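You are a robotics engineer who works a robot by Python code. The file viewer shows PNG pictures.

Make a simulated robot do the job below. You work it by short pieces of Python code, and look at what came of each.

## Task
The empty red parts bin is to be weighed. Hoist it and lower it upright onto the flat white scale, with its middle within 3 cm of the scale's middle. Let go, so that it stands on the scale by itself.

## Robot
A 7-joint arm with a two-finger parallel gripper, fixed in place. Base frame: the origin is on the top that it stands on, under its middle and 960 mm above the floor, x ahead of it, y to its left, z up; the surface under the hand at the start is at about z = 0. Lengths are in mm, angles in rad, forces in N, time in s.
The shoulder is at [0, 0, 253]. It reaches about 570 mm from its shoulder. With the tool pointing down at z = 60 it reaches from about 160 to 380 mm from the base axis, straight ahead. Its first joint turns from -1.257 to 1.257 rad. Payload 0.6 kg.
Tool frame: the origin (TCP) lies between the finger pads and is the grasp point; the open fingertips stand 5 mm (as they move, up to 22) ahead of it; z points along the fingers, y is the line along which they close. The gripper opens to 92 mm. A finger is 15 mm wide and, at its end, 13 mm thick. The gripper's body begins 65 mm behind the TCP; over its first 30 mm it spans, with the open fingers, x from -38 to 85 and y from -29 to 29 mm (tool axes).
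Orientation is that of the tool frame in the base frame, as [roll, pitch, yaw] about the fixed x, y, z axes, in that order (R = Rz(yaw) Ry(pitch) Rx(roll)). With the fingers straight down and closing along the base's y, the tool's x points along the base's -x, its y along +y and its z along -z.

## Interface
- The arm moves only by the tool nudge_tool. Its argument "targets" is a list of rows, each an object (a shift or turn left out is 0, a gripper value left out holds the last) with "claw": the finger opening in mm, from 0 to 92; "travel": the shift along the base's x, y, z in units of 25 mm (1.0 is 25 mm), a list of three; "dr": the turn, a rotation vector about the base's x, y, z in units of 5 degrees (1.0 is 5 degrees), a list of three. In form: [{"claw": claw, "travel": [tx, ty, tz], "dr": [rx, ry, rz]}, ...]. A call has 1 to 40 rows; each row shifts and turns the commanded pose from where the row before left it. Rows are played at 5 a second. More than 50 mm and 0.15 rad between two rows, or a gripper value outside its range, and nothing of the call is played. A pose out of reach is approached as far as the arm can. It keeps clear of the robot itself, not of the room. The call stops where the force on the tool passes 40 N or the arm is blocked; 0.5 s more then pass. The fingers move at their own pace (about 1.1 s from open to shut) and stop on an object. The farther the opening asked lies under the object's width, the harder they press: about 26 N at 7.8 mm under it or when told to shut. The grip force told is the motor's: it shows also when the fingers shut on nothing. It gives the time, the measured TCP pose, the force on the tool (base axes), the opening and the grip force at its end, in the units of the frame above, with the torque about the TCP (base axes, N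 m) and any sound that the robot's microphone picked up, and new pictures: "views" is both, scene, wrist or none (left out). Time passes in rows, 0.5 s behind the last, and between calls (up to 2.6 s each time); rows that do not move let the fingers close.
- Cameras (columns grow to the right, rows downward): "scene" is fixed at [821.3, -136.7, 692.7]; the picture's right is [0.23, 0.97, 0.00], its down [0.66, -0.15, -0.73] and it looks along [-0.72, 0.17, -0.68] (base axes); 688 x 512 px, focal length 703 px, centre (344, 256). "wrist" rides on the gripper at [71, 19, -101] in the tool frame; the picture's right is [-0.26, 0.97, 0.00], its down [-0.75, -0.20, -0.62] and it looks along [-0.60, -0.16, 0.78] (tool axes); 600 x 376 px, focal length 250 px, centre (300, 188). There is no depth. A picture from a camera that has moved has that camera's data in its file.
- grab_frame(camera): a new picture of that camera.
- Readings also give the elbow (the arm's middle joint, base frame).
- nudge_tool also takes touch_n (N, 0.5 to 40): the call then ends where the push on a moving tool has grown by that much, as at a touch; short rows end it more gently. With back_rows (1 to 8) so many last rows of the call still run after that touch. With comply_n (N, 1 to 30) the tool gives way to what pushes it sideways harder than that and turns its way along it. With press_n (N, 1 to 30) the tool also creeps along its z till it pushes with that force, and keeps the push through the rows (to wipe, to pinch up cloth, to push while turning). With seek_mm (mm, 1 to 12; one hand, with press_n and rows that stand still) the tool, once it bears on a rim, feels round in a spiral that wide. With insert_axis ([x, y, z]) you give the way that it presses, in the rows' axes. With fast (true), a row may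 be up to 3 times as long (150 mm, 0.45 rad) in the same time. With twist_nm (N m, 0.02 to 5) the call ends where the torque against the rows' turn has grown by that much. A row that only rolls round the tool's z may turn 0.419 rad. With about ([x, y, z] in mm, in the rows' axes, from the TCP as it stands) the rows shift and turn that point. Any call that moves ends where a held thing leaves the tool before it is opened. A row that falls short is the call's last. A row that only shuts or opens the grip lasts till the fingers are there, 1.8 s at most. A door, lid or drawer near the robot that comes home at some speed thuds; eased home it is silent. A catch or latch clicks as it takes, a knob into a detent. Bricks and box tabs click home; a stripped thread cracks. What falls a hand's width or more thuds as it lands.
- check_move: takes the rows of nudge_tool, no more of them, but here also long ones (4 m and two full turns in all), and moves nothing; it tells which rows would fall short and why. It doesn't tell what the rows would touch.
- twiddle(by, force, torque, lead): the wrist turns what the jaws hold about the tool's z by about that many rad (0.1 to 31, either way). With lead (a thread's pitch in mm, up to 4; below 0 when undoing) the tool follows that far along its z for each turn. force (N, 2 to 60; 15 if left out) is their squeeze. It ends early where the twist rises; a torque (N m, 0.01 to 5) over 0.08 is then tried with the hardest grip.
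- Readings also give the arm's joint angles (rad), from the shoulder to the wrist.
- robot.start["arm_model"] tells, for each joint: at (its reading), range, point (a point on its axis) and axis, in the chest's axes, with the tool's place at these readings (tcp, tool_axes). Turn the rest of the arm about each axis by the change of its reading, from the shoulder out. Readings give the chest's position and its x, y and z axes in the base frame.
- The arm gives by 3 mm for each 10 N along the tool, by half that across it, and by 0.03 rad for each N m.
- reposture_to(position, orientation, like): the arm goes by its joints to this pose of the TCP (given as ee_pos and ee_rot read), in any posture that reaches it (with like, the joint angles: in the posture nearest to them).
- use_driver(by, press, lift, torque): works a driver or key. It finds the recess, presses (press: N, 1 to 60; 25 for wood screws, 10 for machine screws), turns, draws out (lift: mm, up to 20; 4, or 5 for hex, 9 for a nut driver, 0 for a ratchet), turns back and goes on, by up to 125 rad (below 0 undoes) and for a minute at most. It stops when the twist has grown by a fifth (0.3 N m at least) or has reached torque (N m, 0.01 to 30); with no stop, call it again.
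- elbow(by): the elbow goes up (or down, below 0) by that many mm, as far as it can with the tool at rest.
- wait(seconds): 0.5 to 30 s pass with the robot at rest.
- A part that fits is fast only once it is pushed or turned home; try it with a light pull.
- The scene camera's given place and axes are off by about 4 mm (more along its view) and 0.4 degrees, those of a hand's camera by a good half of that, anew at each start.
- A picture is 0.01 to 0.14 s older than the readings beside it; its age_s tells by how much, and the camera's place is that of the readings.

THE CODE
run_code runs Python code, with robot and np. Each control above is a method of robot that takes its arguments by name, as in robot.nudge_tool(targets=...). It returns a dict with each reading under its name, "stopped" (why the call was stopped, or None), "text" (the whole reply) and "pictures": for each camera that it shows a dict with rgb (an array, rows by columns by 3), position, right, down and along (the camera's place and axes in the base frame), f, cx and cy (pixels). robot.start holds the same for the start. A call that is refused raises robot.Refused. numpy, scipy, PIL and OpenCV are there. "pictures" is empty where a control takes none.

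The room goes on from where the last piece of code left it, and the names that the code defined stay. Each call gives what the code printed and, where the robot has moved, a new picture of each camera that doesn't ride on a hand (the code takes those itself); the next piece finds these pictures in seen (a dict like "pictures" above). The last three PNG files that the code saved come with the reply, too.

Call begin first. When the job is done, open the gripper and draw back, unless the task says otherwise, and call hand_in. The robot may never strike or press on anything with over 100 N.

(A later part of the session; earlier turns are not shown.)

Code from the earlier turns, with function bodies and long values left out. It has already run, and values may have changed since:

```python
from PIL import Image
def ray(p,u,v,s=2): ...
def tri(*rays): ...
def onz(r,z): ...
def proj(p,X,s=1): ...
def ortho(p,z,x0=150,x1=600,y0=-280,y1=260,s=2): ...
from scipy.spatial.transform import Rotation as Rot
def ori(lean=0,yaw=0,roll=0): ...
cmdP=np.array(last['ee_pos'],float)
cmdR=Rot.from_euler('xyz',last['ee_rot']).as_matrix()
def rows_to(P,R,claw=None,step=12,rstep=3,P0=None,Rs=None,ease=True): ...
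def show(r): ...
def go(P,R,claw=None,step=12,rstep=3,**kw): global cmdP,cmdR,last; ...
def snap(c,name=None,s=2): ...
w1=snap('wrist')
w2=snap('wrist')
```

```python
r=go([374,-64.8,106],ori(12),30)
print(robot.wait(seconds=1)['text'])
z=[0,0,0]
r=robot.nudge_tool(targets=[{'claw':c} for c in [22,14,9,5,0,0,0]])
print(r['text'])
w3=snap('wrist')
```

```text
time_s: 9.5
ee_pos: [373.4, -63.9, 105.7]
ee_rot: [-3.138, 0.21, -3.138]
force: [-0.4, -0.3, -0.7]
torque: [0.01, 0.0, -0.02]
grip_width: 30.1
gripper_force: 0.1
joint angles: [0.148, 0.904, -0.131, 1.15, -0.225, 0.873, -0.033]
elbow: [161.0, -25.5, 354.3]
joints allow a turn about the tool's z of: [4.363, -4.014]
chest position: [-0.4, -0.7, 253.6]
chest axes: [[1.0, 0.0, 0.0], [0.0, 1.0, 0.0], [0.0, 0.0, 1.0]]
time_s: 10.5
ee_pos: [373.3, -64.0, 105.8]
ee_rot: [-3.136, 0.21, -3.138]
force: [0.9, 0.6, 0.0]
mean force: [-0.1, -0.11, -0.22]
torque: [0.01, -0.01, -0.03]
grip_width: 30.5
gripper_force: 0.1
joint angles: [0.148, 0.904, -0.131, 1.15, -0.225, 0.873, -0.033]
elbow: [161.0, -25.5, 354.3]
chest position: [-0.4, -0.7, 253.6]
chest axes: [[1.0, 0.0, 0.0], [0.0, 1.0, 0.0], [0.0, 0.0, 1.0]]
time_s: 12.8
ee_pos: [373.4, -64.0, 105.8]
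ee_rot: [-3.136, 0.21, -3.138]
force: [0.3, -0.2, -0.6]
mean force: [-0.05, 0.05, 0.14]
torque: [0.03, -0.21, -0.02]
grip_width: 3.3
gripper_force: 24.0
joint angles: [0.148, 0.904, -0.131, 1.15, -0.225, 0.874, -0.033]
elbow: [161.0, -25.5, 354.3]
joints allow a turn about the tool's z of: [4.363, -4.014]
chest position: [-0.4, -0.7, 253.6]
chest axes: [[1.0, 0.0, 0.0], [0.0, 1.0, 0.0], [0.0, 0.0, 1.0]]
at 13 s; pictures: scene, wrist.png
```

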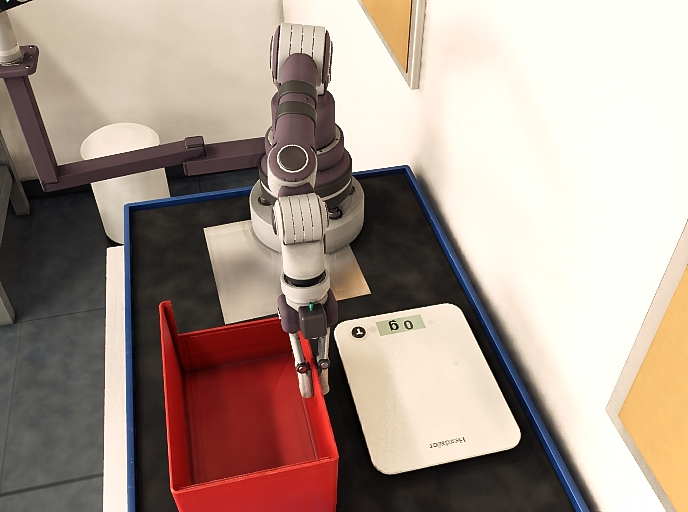

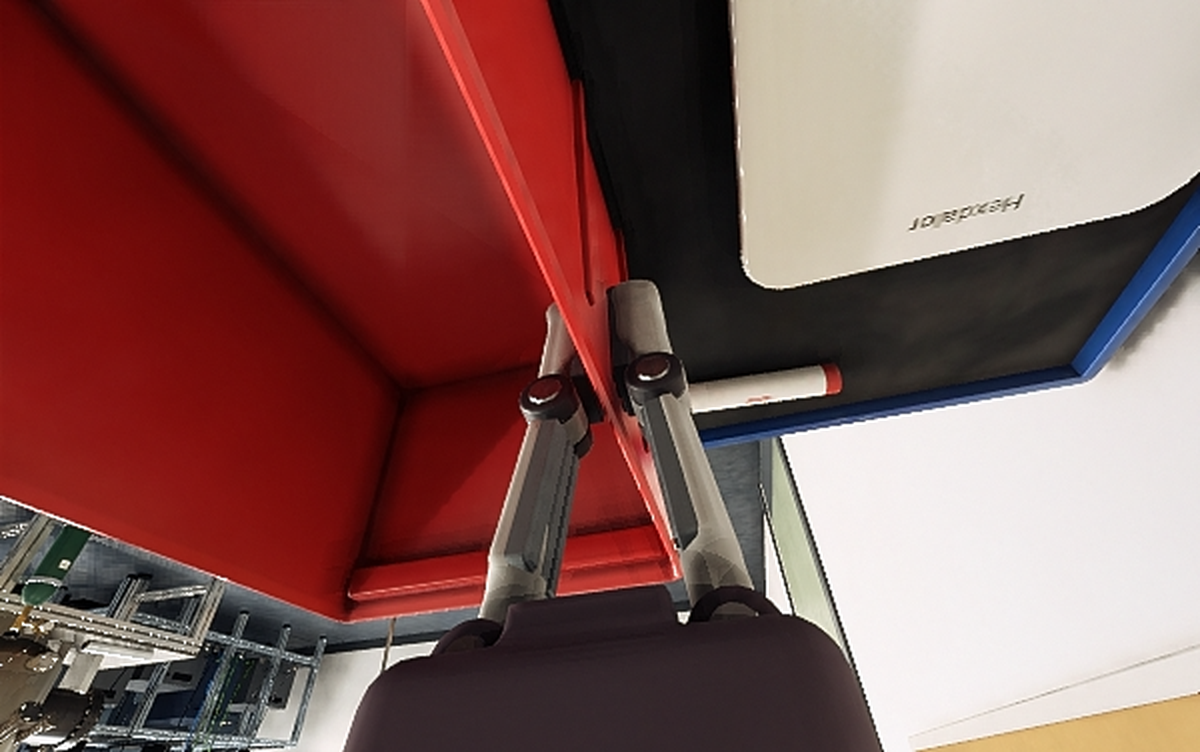

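```python
r=go([374,-64.8,122],ori(12),0,step=3)
print(robot.wait(seconds=1.5)['text'])
w4=snap('wrist'); s4=snap('scene')
```

```text
time_s: 14.6
ee_pos: [372.3, -64.9, 119.9]
ee_rot: [3.139, 0.209, -3.14]
force: [-1.0, 0.0, -2.8]
torque: [0.24, 0.02, 0.0]
grip_width: 3.3
gripper_force: 23.1
joint angles: [0.164, 0.867, -0.117, 1.129, -0.236, 0.93, -0.028]
elbow: [156.4, -32.2, 359.7]
joints allow a turn about the tool's z of: [4.363, -4.014]
chest position: [-0.4, -0.7, 253.6]
chest axes: [[1.0, 0.0, 0.0], [0.0, 1.0, 0.0], [0.0, 0.0, 1.0]]
time_s: 16.1
ee_pos: [373.7, -65.5, 121.1]
ee_rot: [3.139, 0.209, -3.14]
force: [0.4, 0.4, -3.3]
mean force: [0.14, -0.08, -3.5]
torque: [0.23, -0.05, 0.0]
grip_width: 3.3
gripper_force: 23.6
joint angles: [0.164, 0.874, -0.115, 1.117, -0.236, 0.937, -0.026]
elbow: [156.2, -29.8, 359.6]
chest position: [-0.4, -0.7, 253.6]
chest axes: [[1.0, 0.0, 0.0], [0.0, 1.0, 0.0], [0.0, 0.0, 1.0]]
at 16 s; pictures: scene, wrist.png, scene.png
```

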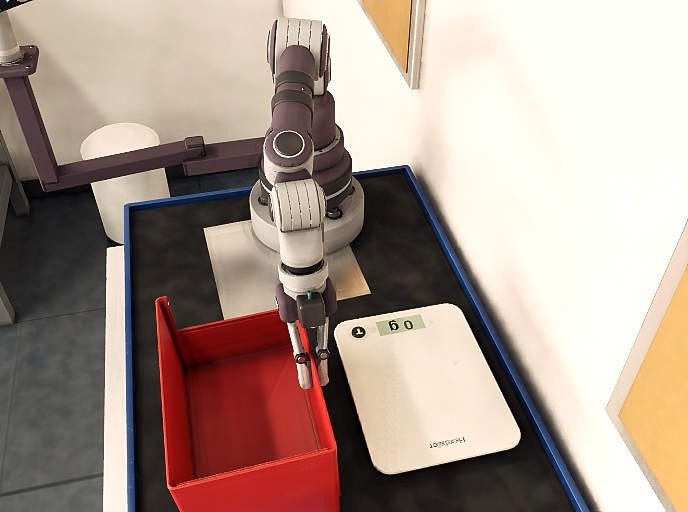

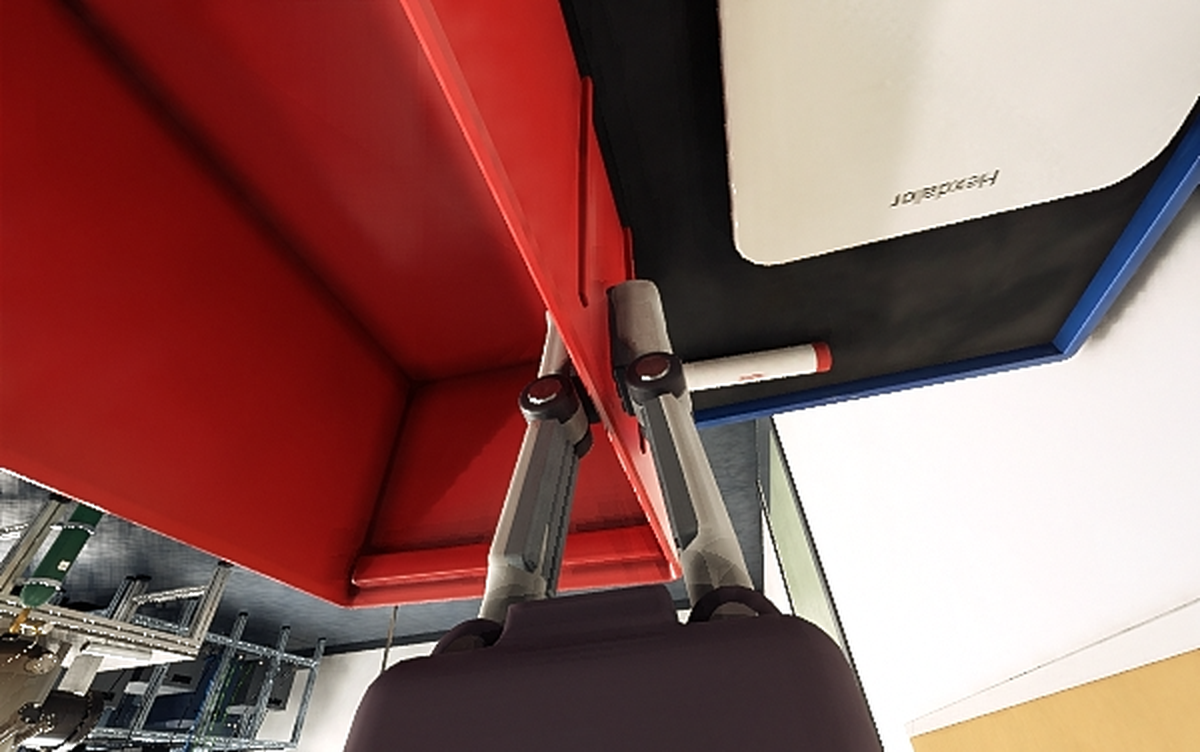

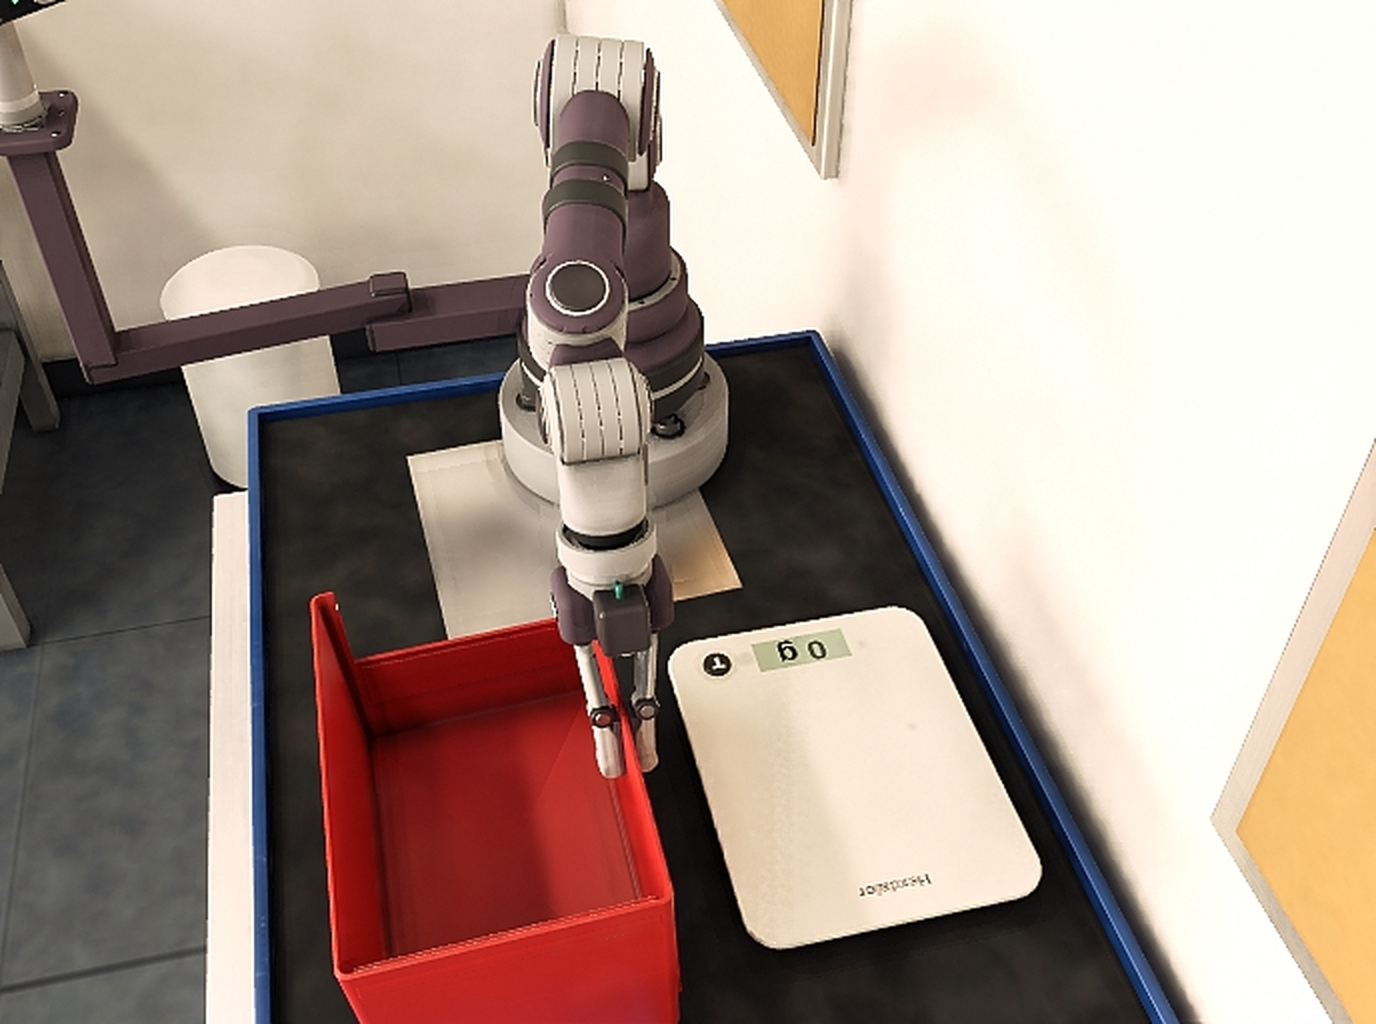

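```python
r=go([374,-64.8,165],ori(12,0,-2),0,step=5)
print(robot.wait(seconds=1.0)['text'])
print('board',tri(ray(scene0,1238,833),ray(w1,897,692)))
w5=snap('wrist'); s5=snap('scene')
```

```text
time_s: 18.7
ee_pos: [372.0, -65.2, 164.9]
ee_rot: [-3.105, 0.213, -3.132]
force: [0.4, 0.0, -3.5]
torque: [0.23, -0.02, 0.0]
grip_width: 3.3
gripper_force: 23.8
joint angles: [0.14, 0.789, -0.126, 1.044, -0.218, 1.087, -0.019]
elbow: [148.2, -21.1, 371.2]
joints allow a turn about the tool's z of: [4.363, -3.84]
chest position: [-0.4, -0.7, 253.6]
chest axes: [[1.0, 0.0, 0.0], [0.0, 1.0, 0.0], [0.0, 0.0, 1.0]]
time_s: 19.7
ee_pos: [371.9, -65.3, 164.9]
ee_rot: [-3.105, 0.213, -3.132]
force: [0.1, -0.5, -3.1]
mean force: [0.02, -0.18, -3.16]
torque: [0.24, -0.02, 0.02]
grip_width: 3.3
gripper_force: 23.9
joint angles: [0.14, 0.789, -0.126, 1.044, -0.218, 1.087, -0.019]
elbow: [148.2, -21.1, 371.2]
chest position: [-0.4, -0.7, 253.6]
chest axes: [[1.0, 0.0, 0.0], [0.0, 1.0, 0.0], [0.0, 0.0, 1.0]]
board (array([602.9,  63.3, 266.9]), [49.7, 49.7])
at 20 s; pictures: scene, wrist.png, scene.png
```

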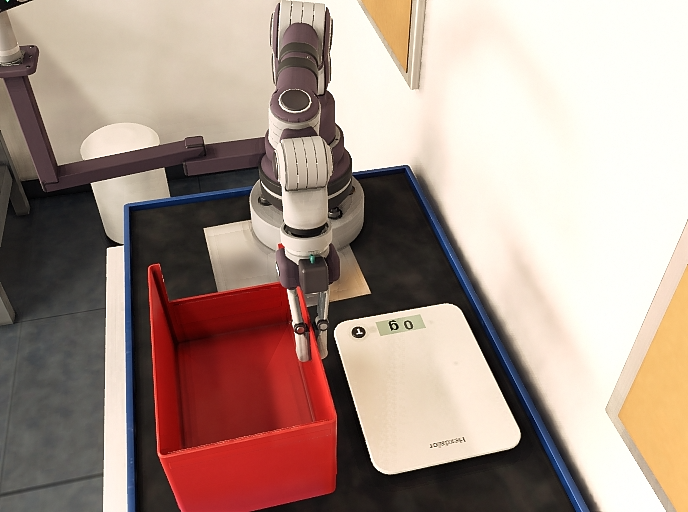

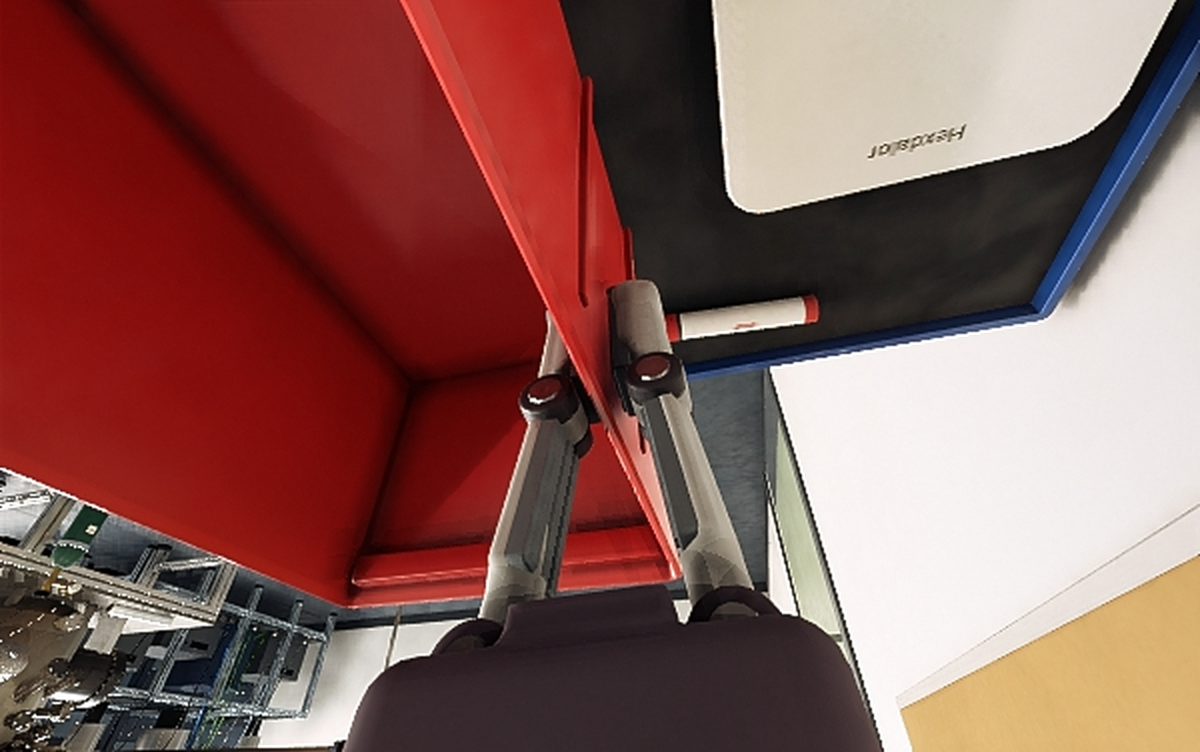

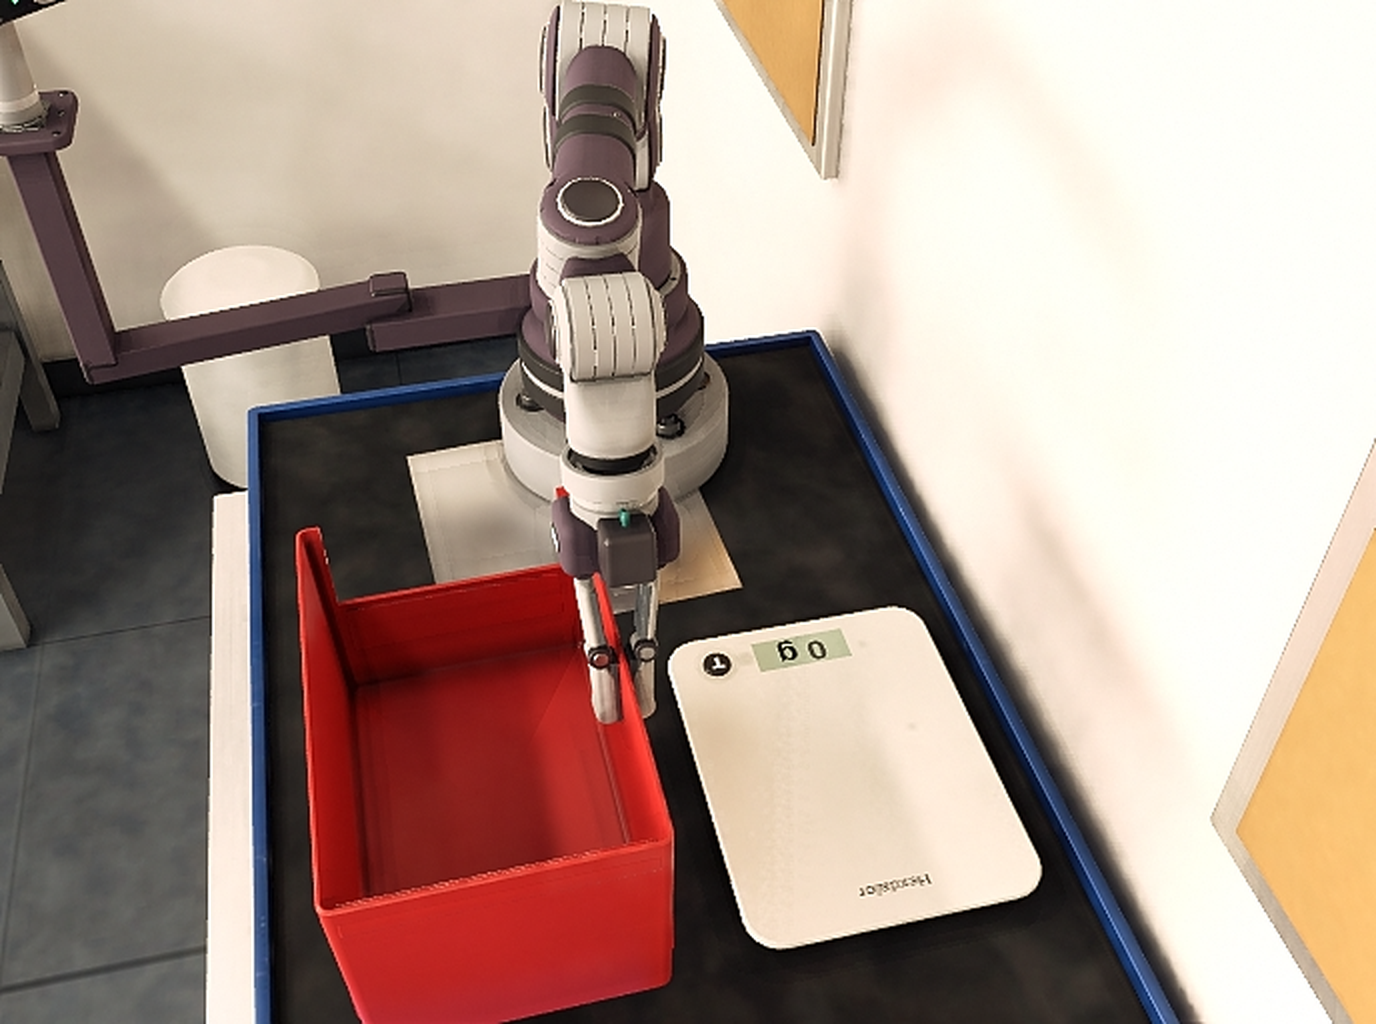

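```python
def ony(r,y):
    o,d=r; return (o+d*(y-o[1])/d[1]).round(1)
for y in (180,190,200):
    print(y,'board near corner',ony(ray(scene0,1213,823),y),'far corner w1',ony(ray(w1,895,690),y),ony(ray(w1,1199,455),y),'w5',ony(ray(w5,897,702),y),'board2',ony(ray(scene0,830,178),y))
print('far corner',tri(ray(w1,897,692),ray(w5,901,709),ray(w2,912,738),ray(wrist0,858,590)))
# rim edge
print('rim outer',onz(ray(w2,1092,376),15),onz(ray(w5,1048,319),15))
from scipy.optimize import least_squares
# bin model from first pictures (bin frame: centre of the bottom)
C0=np.array([367,-139.5,0.])
M={'postL':[250.1,-213.5,124.8],'backL':[484.6,-212.2,125.8],'backR':[484.8,-64.8,125.8]}
print('floor corners',tri(ray(scene0,369,746),ray(scene0,369,746)) if 0 else '', onz(ray(scene0,369,746),3),onz(ray(scene0,585,706),3))
M['flL']=onz(ray(scene0,369,746),3);M['flR']=onz(ray(scene0,585,706),3)
M={k:np.array(v,float)-C0 for k,v in M.items()}
def fit(obs,x0):
    def f(x):
        R=Rot.from_euler('xyz',x[3:],degrees=True).as_matrix()
        return np.concatenate([proj(p,R@M[k]+x[:3],2)-np.array(uv) for p,k,uv in obs])
    s=least_squares(f,x0); print('pose',s.x.round(1),'res',s.fun.round(1)); return s.x
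print('tri backL',tri(ray(s5,321,913),ray(w5,343,606)),'backR',tri(ray(s5,671,838),ray(w5,680,578)))
x5=fit([(s5,'postL',(299,533)),(s5,'backL',(321,913)),(s5,'backR',(671,838)),(s5,'flL',(354,686)),(s5,'flR',(582,645)),(w5,'backL',(343,606)),(w5,'backR',(680,578))],[367,-140,60,0,0,0])
```

```text
180 board near corner [510.3 180.  155.1] far corner w1 [1335.5  180.   166.8] [557.5 180.  161.4] w5 [1355.6  180.   155.2] board2 [-76.7 180.  161.1]
190 board near corner [500.5 190.  138.2] far corner w1 [1381.5  190.   162.3] [569.5 190.  156.7] w5 [1403.7  190.   151.1] board2 [-105.1  190.   144.3]
200 board near corner [490.7 200.  121.2] far corner w1 [1427.6  200.   157.8] [581.5 200.  151.9] w5 [1451.7  200.   147. ] board2 [-133.4  200.   127.5]
far corner (array([482.4,  42.1, 220.9]), [54.5, 43.6, 58.6, 132.5])
rim outer [581.7 187.1  15. ] [583.9 187.9  15. ]
floor corners  [ 254.6 -206.5    3. ] [253.4 -72.2   3. ]
tri backL (array([ 482.8, -214.1,  182.5]), [1.5, 1.5]) backR (array([483.1, -65.1, 185.7]), [1.0, 1.0])
pose [ 3.667e+02 -1.388e+02  5.750e+01  9.000e-01 -6.000e-01  2.000e-01] res [ 1.3 -0.5 -1.4 -2.4  0.5 -0.3  1.1  1.1 -1.4 -1.   5.5  0.3 -4.6 -0. ]
at 20 s; pictures: none, as the robot has not moved
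```

```python
off=np.array([6.5,74,107.4])  # TCP from the bin's bottom centre
def pose(c,yaw,lean=11.5,roll=-2.8):
    return np.array(c,float)+Rot.from_euler('z',yaw,degrees=True).apply(off), ori(lean,yaw,roll)
def path_rows(poses,claw=0):
    P0,Rs=cmdP,cmdR; rows=[]
    for P,R in poses:
        rows.append({'claw':claw,'travel':((P-P0)/25).tolist(),'dr':(Rot.from_matrix(R@Rs.T).as_rotvec(degrees=True)/5).tolist()}); P0,Rs=P,R
    return rows
n=36
ss=[(1-np.cos(np.pi*(i+1)/n))/2 for i in range(n)]
cA=np.array([367.5,-138.8,57.6]); cB=np.array([346,15,57.6])
poses=[pose(cA+(cB-cA)*s,90*s,12-0.5*s,-2-0.8*s) for s in ss]
rows=path_rows(poses)
chk=robot.check_move(targets=rows)['text']; print(chk)
if 'every row is in reach' in chk:
    r=robot.nudge_tool(targets=rows); print(r['text'])
    if not r['stopped']: cmdP,cmdR=poses[-1]
    w6=snap('wrist'); s6=snap('scene')
```

```text
every row is in reach
time_s: 26.9
ee_pos: [271.9, 21.1, 165.4]
ee_rot: [-3.087, 0.202, -1.563]
force: [0.1, 0.2, -4.3]
torque: [0.02, 0.29, 0.01]
grip_width: 3.3
gripper_force: 24.0
joint angles: [-0.117, 0.398, -0.351, 1.724, -0.604, 0.942, -1.269]
elbow: [94.2, 2.0, 419.3]
joints allow a turn about the tool's z of: [4.538, -1.92]
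chest position: [-0.4, -0.7, 253.6]
chest axes: [[1.0, 0.0, 0.0], [0.0, 1.0, 0.0], [0.0, 0.0, 1.0]]
at 27 s; pictures: scene, wrist.png, scene.png
```

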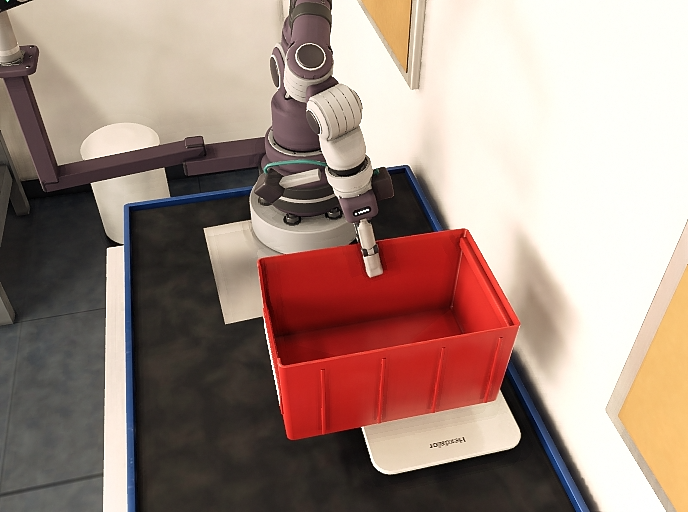

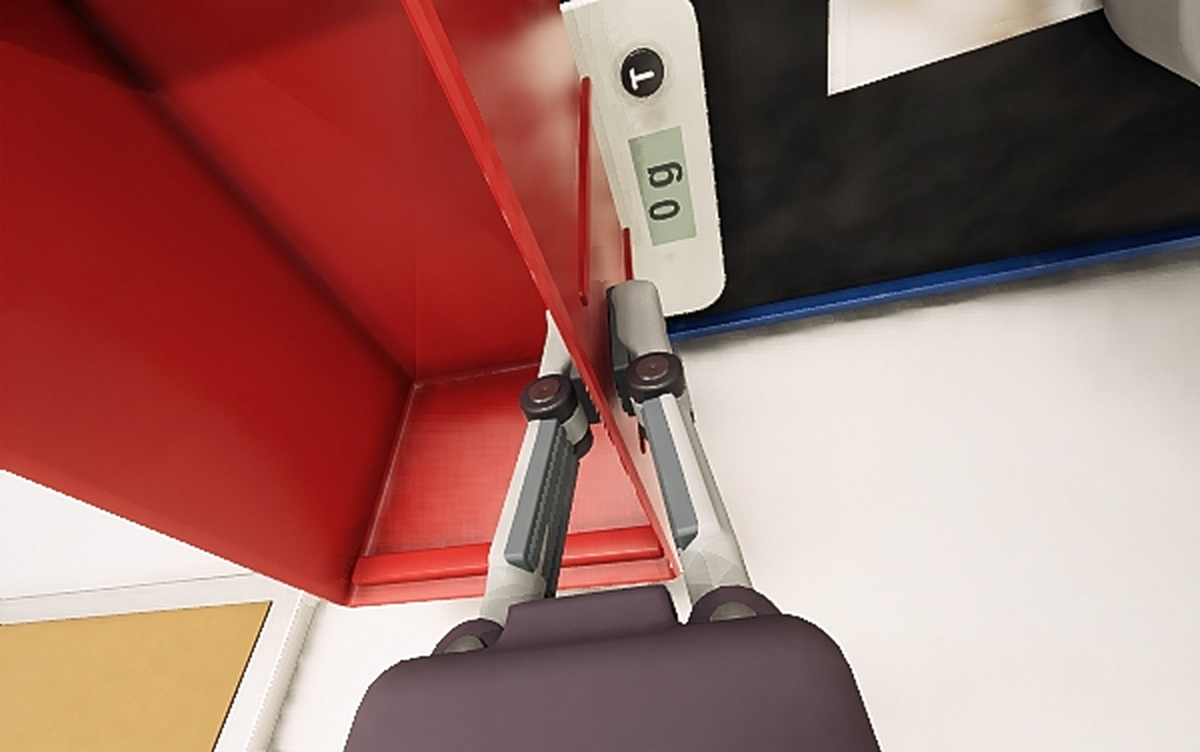

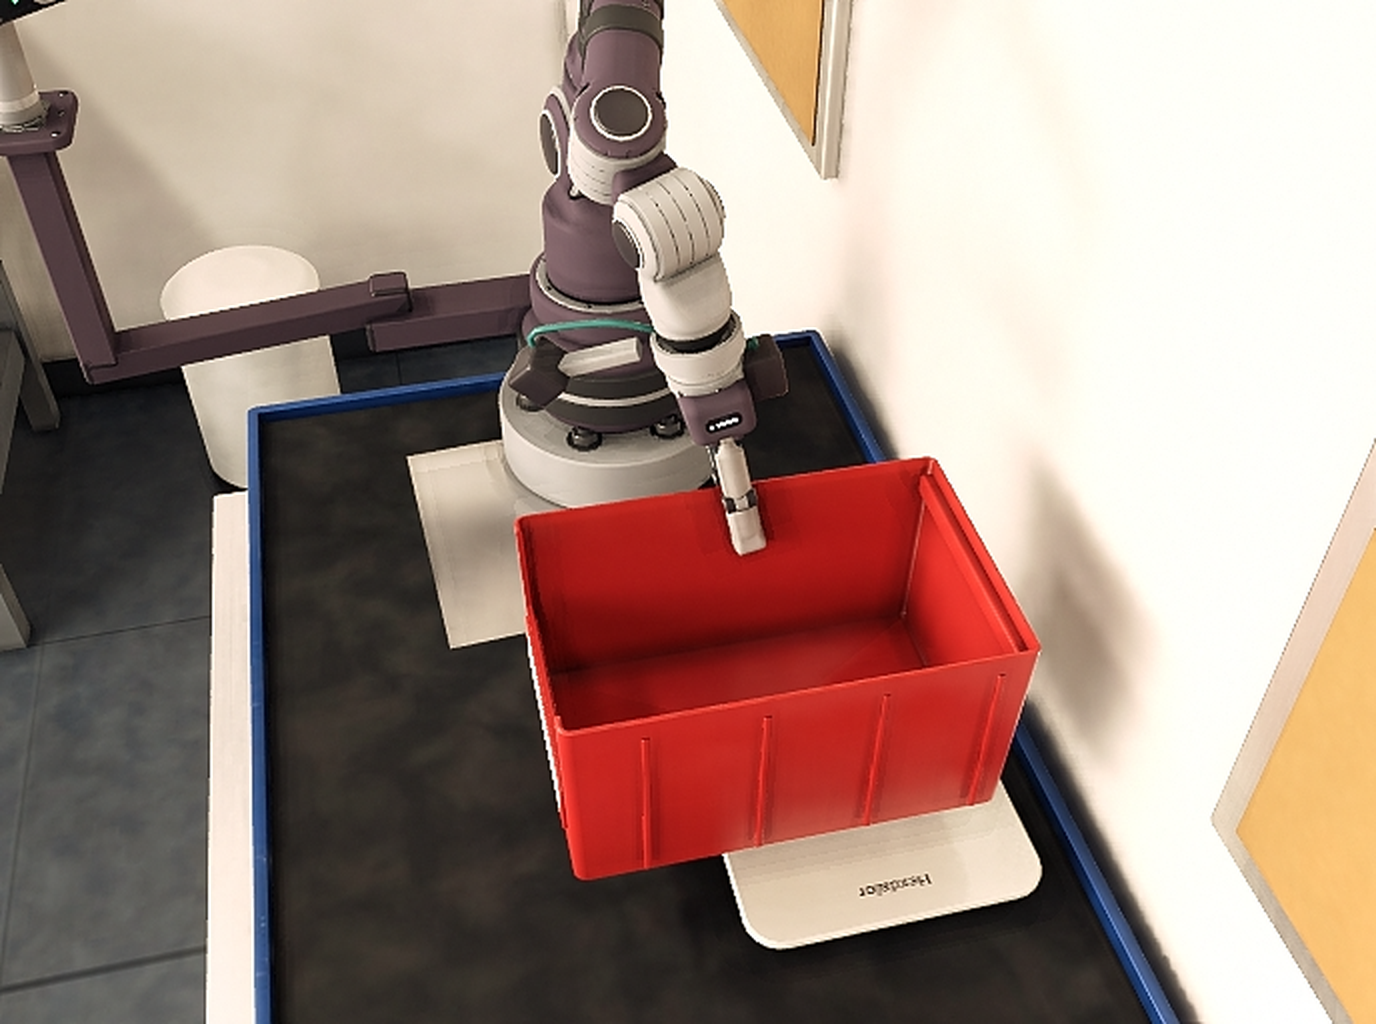

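```python
M['postR']=np.array([249.5,-66.5,125.])-C0
print('tri backL',tri(ray(s6,1037,652),ray(w6,343,606)),'backR',tri(ray(s6,933,459),ray(w6,680,578)))
x6=fit([(s6,'postL',(562,733)),(s6,'backL',(1037,652)),(s6,'backR',(932,460)),(s6,'postR',(518,520)),(w6,'backL',(343,606)),(w6,'backR',(680,578))],[346,15,57,0,0,90])
print('board inner corner',tri(ray(s6,1238,833),ray(w6,271,602)))
print('board outer corner front',tri(ray(s6,1213,823),ray(w6,300,590)), 'at wall',ony(ray(w6,321,599),195),ony(ray(w6,321,599),200))
print('T',onz(ray(w6,643,73),19),'scale edge',onz(ray(w6,712,150),19),onz(ray(w6,685,314),19),'rim',onz(ray(w6,900,297),12),onz(ray(w6,900,280),0))
Image.fromarray(w6['rgb']).crop((90,260,200,376)).resize((1100,1160),Image.LANCZOS).save('b.png')
```

```text
tri backL (array([419.1, 128.5, 185.6]), [0.8, 0.8]) backR (array([270.2, 130.9, 184.5]), [1.8, 1.8])
pose [ 3.451e+02  1.270e+01  5.990e+01 -3.000e-01  3.000e-01  8.940e+01] res [-4.5  1.1  3.3 -3.   3.8 -3.9 -2.9 -0.4  3.2 -0.9 -4.5 -2.3]
board inner corner (array([520.7, 185.4, 161.6]), [1.0, 1.0])
board outer corner front (array([506. , 185.3, 153.4]), [4.2, 4.2]) at wall [493.1 195.  160.2] [497.8 200.  158.5]
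T [250.7  13.   19. ] scale edge [226.   53.3  19. ] [252.1 154.5  19. ] rim [120.4 181.9  12. ] [116.7 179.2   0. ]
at 27 s; pictures: b.png
```

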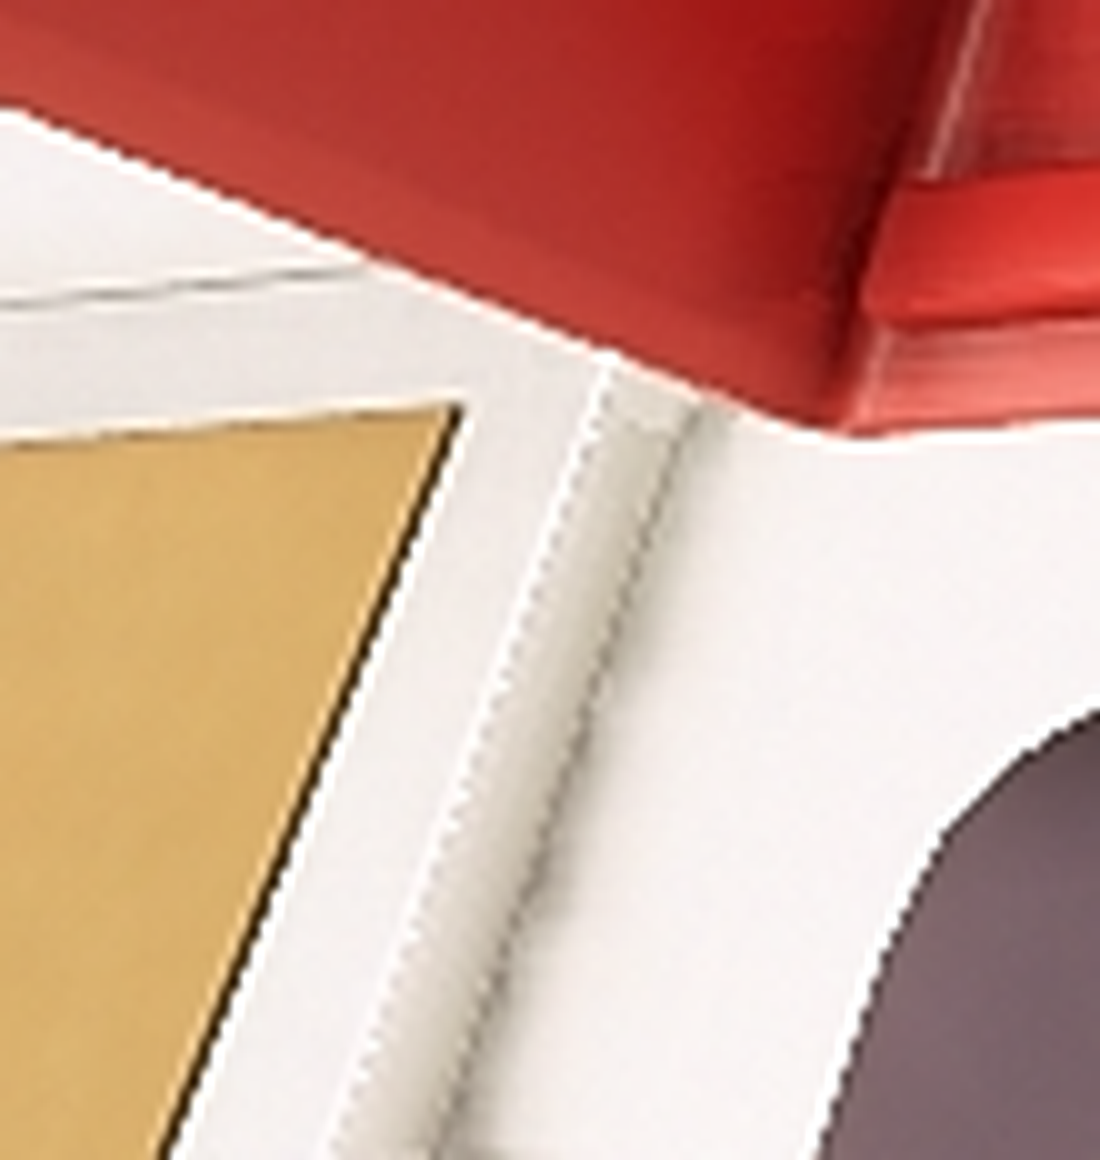

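```python
P,R=pose([345.5,63,45],90)
r=go(P,R,0,step=5,touch_n=4)
P,R=pose([345.5,63,31],90)
if not r['stopped']: r=go(P,R,0,step=4,touch_n=4)
print(robot.wait(seconds=1.0)['text'])
w7=snap('wrist'); s7=snap('scene')
```

```text
time_s: 29.9
ee_pos: [269.9, 68.7, 151.0]
ee_rot: [-3.09, 0.2, -1.562]
force: [0.4, 0.3, -3.1]
torque: [0.0, 0.25, 0.0]
grip_width: 3.3
gripper_force: 23.5
joint angles: [-0.267, 0.415, -0.283, 1.763, -0.492, 0.862, -1.169]
elbow: [96.4, 21.6, 416.6]
joints allow a turn about the tool's z of: [4.363, -2.094]
chest position: [-0.4, -0.7, 253.6]
chest axes: [[1.0, 0.0, 0.0], [0.0, 1.0, 0.0], [0.0, 0.0, 1.0]]
time_s: 31.7
ee_pos: [271.1, 70.6, 139.2]
ee_rot: [-3.09, 0.202, -1.562]
force: [-0.9, -0.1, -2.9]
torque: [-0.01, 0.24, -0.02]
grip_width: 3.3
gripper_force: 23.4
joint angles: [-0.272, 0.454, -0.288, 1.785, -0.476, 0.803, -1.192]
elbow: [102.4, 19.2, 412.7]
joints allow a turn about the tool's z of: [4.363, -1.92]
chest position: [-0.4, -0.7, 253.6]
chest axes: [[1.0, 0.0, 0.0], [0.0, 1.0, 0.0], [0.0, 0.0, 1.0]]
time_s: 32.7
ee_pos: [271.0, 70.6, 139.3]
ee_rot: [-3.09, 0.202, -1.562]
force: [-0.7, -1.2, -2.8]
mean force: [0.1, -0.09, -3.48]
torque: [0.02, 0.23, -0.01]
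grip_width: 3.3
gripper_force: 23.6
joint angles: [-0.272, 0.452, -0.288, 1.787, -0.476, 0.803, -1.192]
elbow: [102.4, 19.2, 412.7]
chest position: [-0.4, -0.7, 253.6]
chest axes: [[1.0, 0.0, 0.0], [0.0, 1.0, 0.0], [0.0, 0.0, 1.0]]
at 33 s; pictures: scene, wrist.png, scene.png
```

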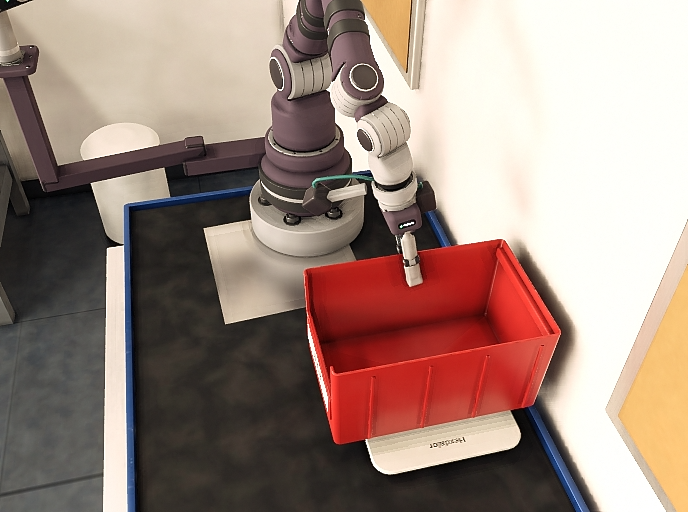

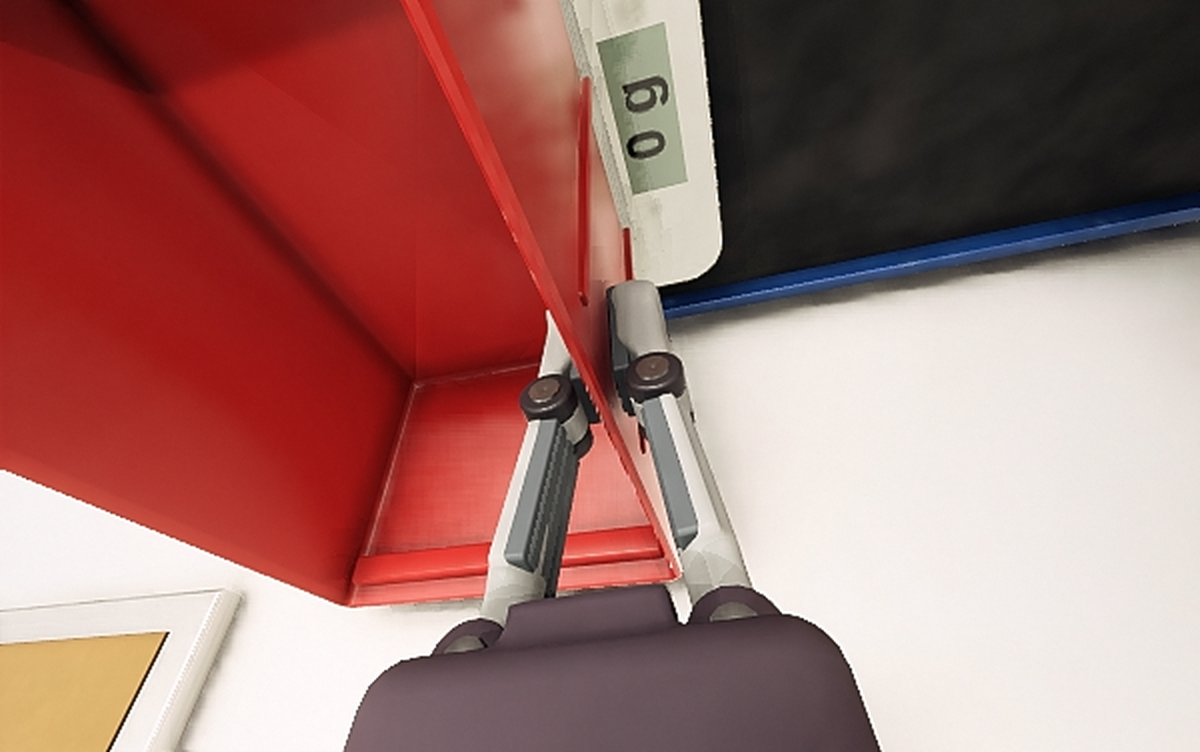

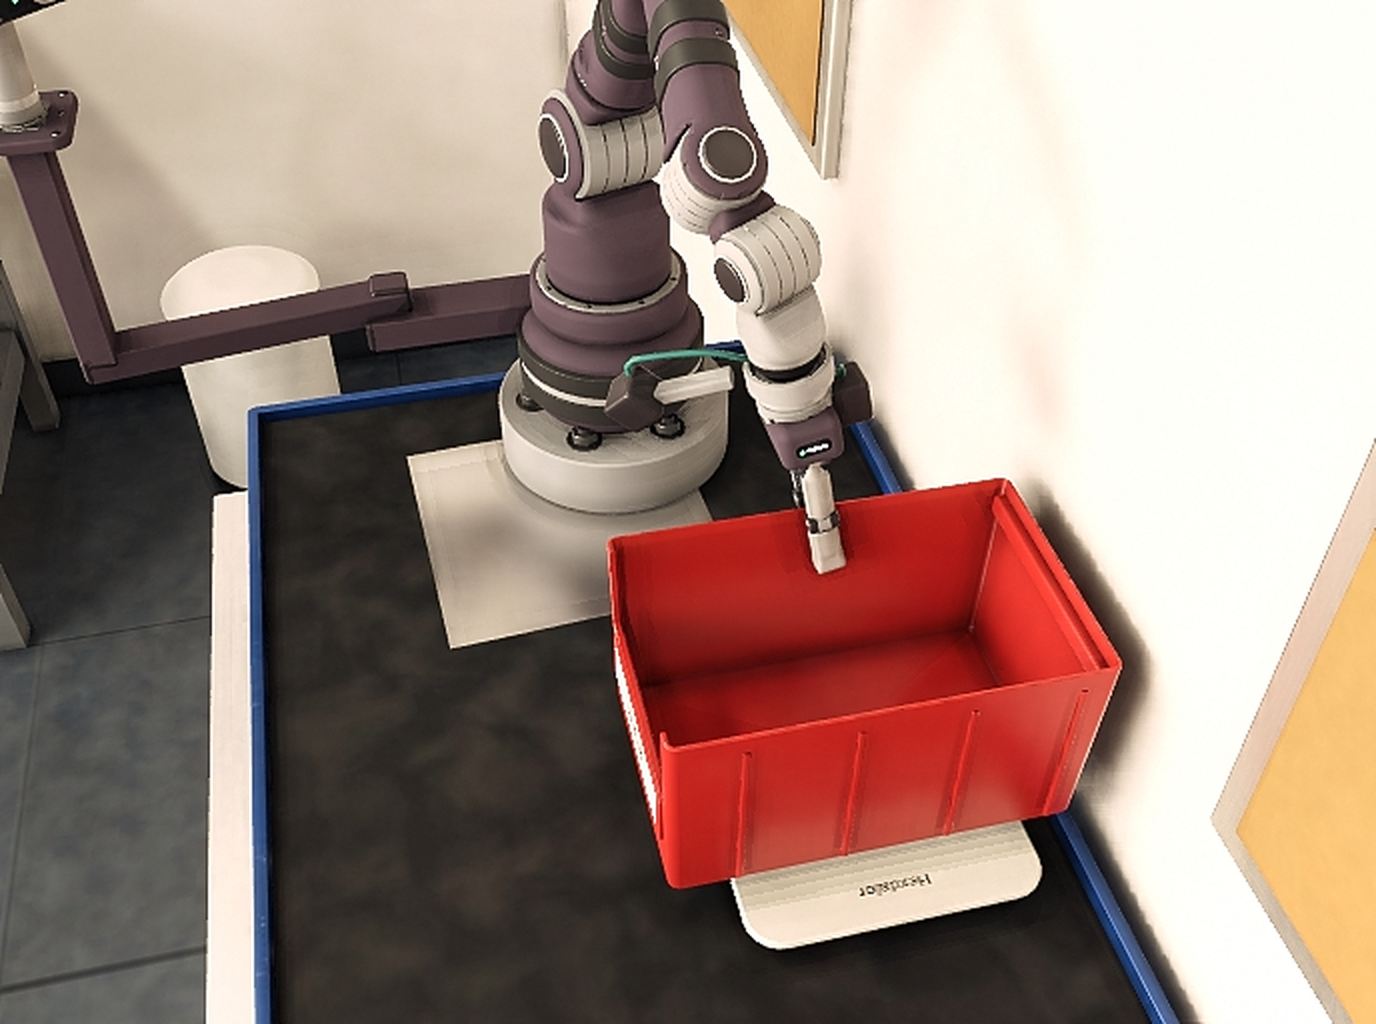

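```python
x7=fit([(s7,'postL',(668,749)),(s7,'backL',(1119,668)),(s7,'backR',(1005,480)),(s7,'postR',(610,541)),(w7,'backL',(343,606)),(w7,'backR',(680,578))],[346,60,31,0,0,90])
P,R=pose([345.5,61.5,15],90)
r=go(P,R,0,step=1.2,touch_n=3)
print(robot.wait(seconds=1.0)['text'])
w8=snap('wrist')
```

```text
pose [ 3.447e+02  6.080e+01  3.480e+01 -2.000e-01  4.000e-01  8.990e+01] res [-3.9  1.1  3.3 -3.1  3.5 -3.9 -3.8 -0.8  3.9 -0.7 -5.5 -2.3]
time_s: 36.4
ee_pos: [270.9, 68.1, 124.7]
ee_rot: [-3.087, 0.203, -1.563]
force: [-0.9, 0.0, -2.7]
torque: [0.04, 0.22, 0.0]
grip_width: 3.3
gripper_force: 23.5
joint angles: [-0.272, 0.489, -0.295, 1.819, -0.464, 0.738, -1.222]
elbow: [105.6, 25.6, 410.1]
joints allow a turn about the tool's z of: [4.538, -1.92]
chest position: [-0.4, -0.7, 253.6]
chest axes: [[1.0, 0.0, 0.0], [0.0, 1.0, 0.0], [0.0, 0.0, 1.0]]
stopped in row 16: the force on the tool changed by as much as was asked; the commanded pose now lies on the row's line, as far along as the tool got
time_s: 37.4
ee_pos: [270.1, 68.3, 123.7]
ee_rot: [-3.09, 0.202, -1.563]
force: [0.0, 0.7, -3.8]
mean force: [-0.01, 0.05, -2.61]
torque: [0.05, 0.3, 0.05]
grip_width: 3.3
gripper_force: 23.3
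joint angles: [-0.271, 0.492, -0.293, 1.813, -0.466, 0.742, -1.222]
elbow: [109.2, 22.0, 410.5]
chest position: [-0.4, -0.7, 253.6]
chest axes: [[1.0, 0.0, 0.0], [0.0, 1.0, 0.0], [0.0, 0.0, 1.0]]
at 37 s; pictures: scene, wrist.png
```

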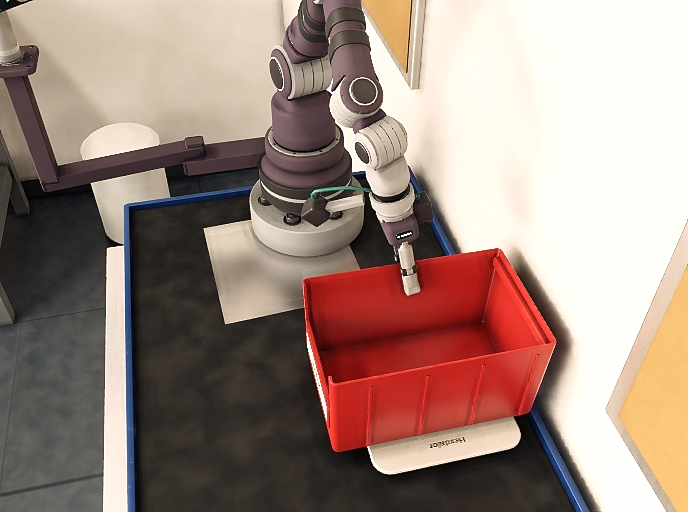

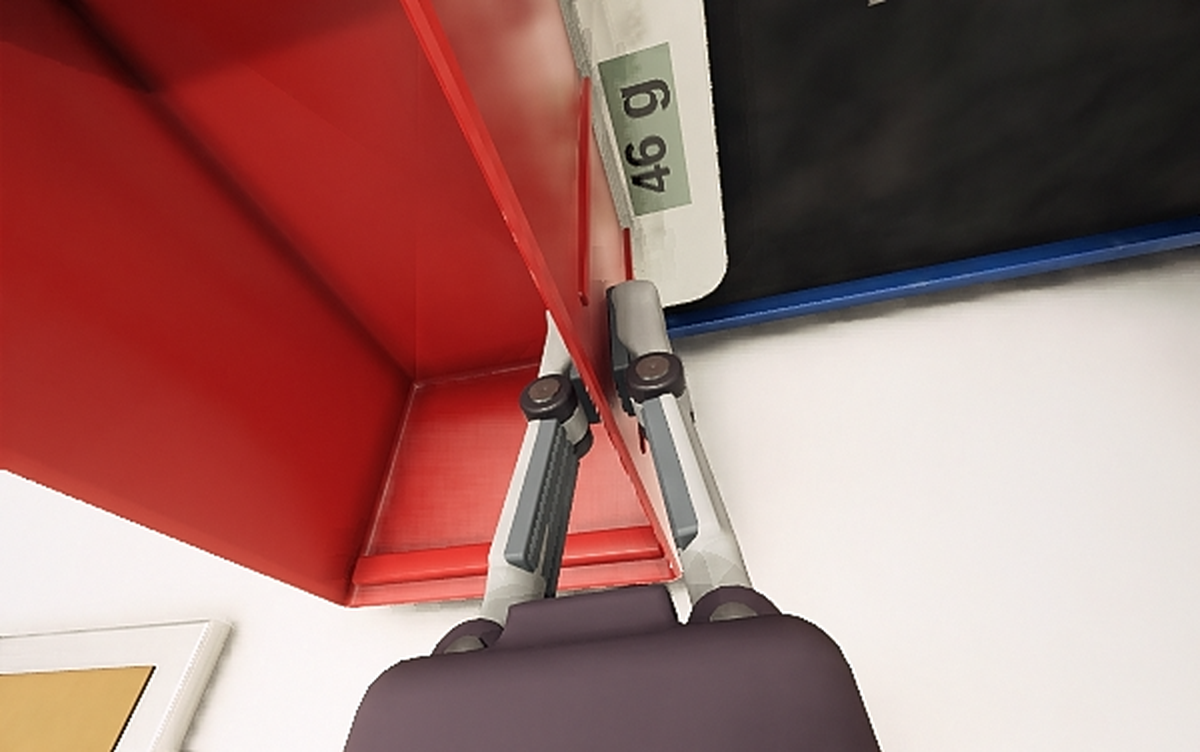

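```python
r=robot.nudge_tool(targets=[{'travel':[0,0,-0.02]},{'travel':[0,0,-0.02]},{},{},{},{}]); print(r['text'])
w9=snap('wrist')
```

```text
time_s: 38.7
ee_pos: [269.8, 68.3, 123.3]
ee_rot: [-3.088, 0.205, -1.563]
force: [-0.5, -0.4, -0.9]
mean force: [0.4, -0.23, -1.03]
torque: [0.14, 0.23, -0.02]
grip_width: 3.3
gripper_force: 23.3
joint angles: [-0.269, 0.49, -0.293, 1.817, -0.469, 0.737, -1.223]
elbow: [108.4, 21.9, 408.8]
joints allow a turn about the tool's z of: [4.538, -1.92]
chest position: [-0.4, -0.7, 253.6]
chest axes: [[1.0, 0.0, 0.0], [0.0, 1.0, 0.0], [0.0, 0.0, 1.0]]
at 39 s; pictures: scene, wrist.png
```

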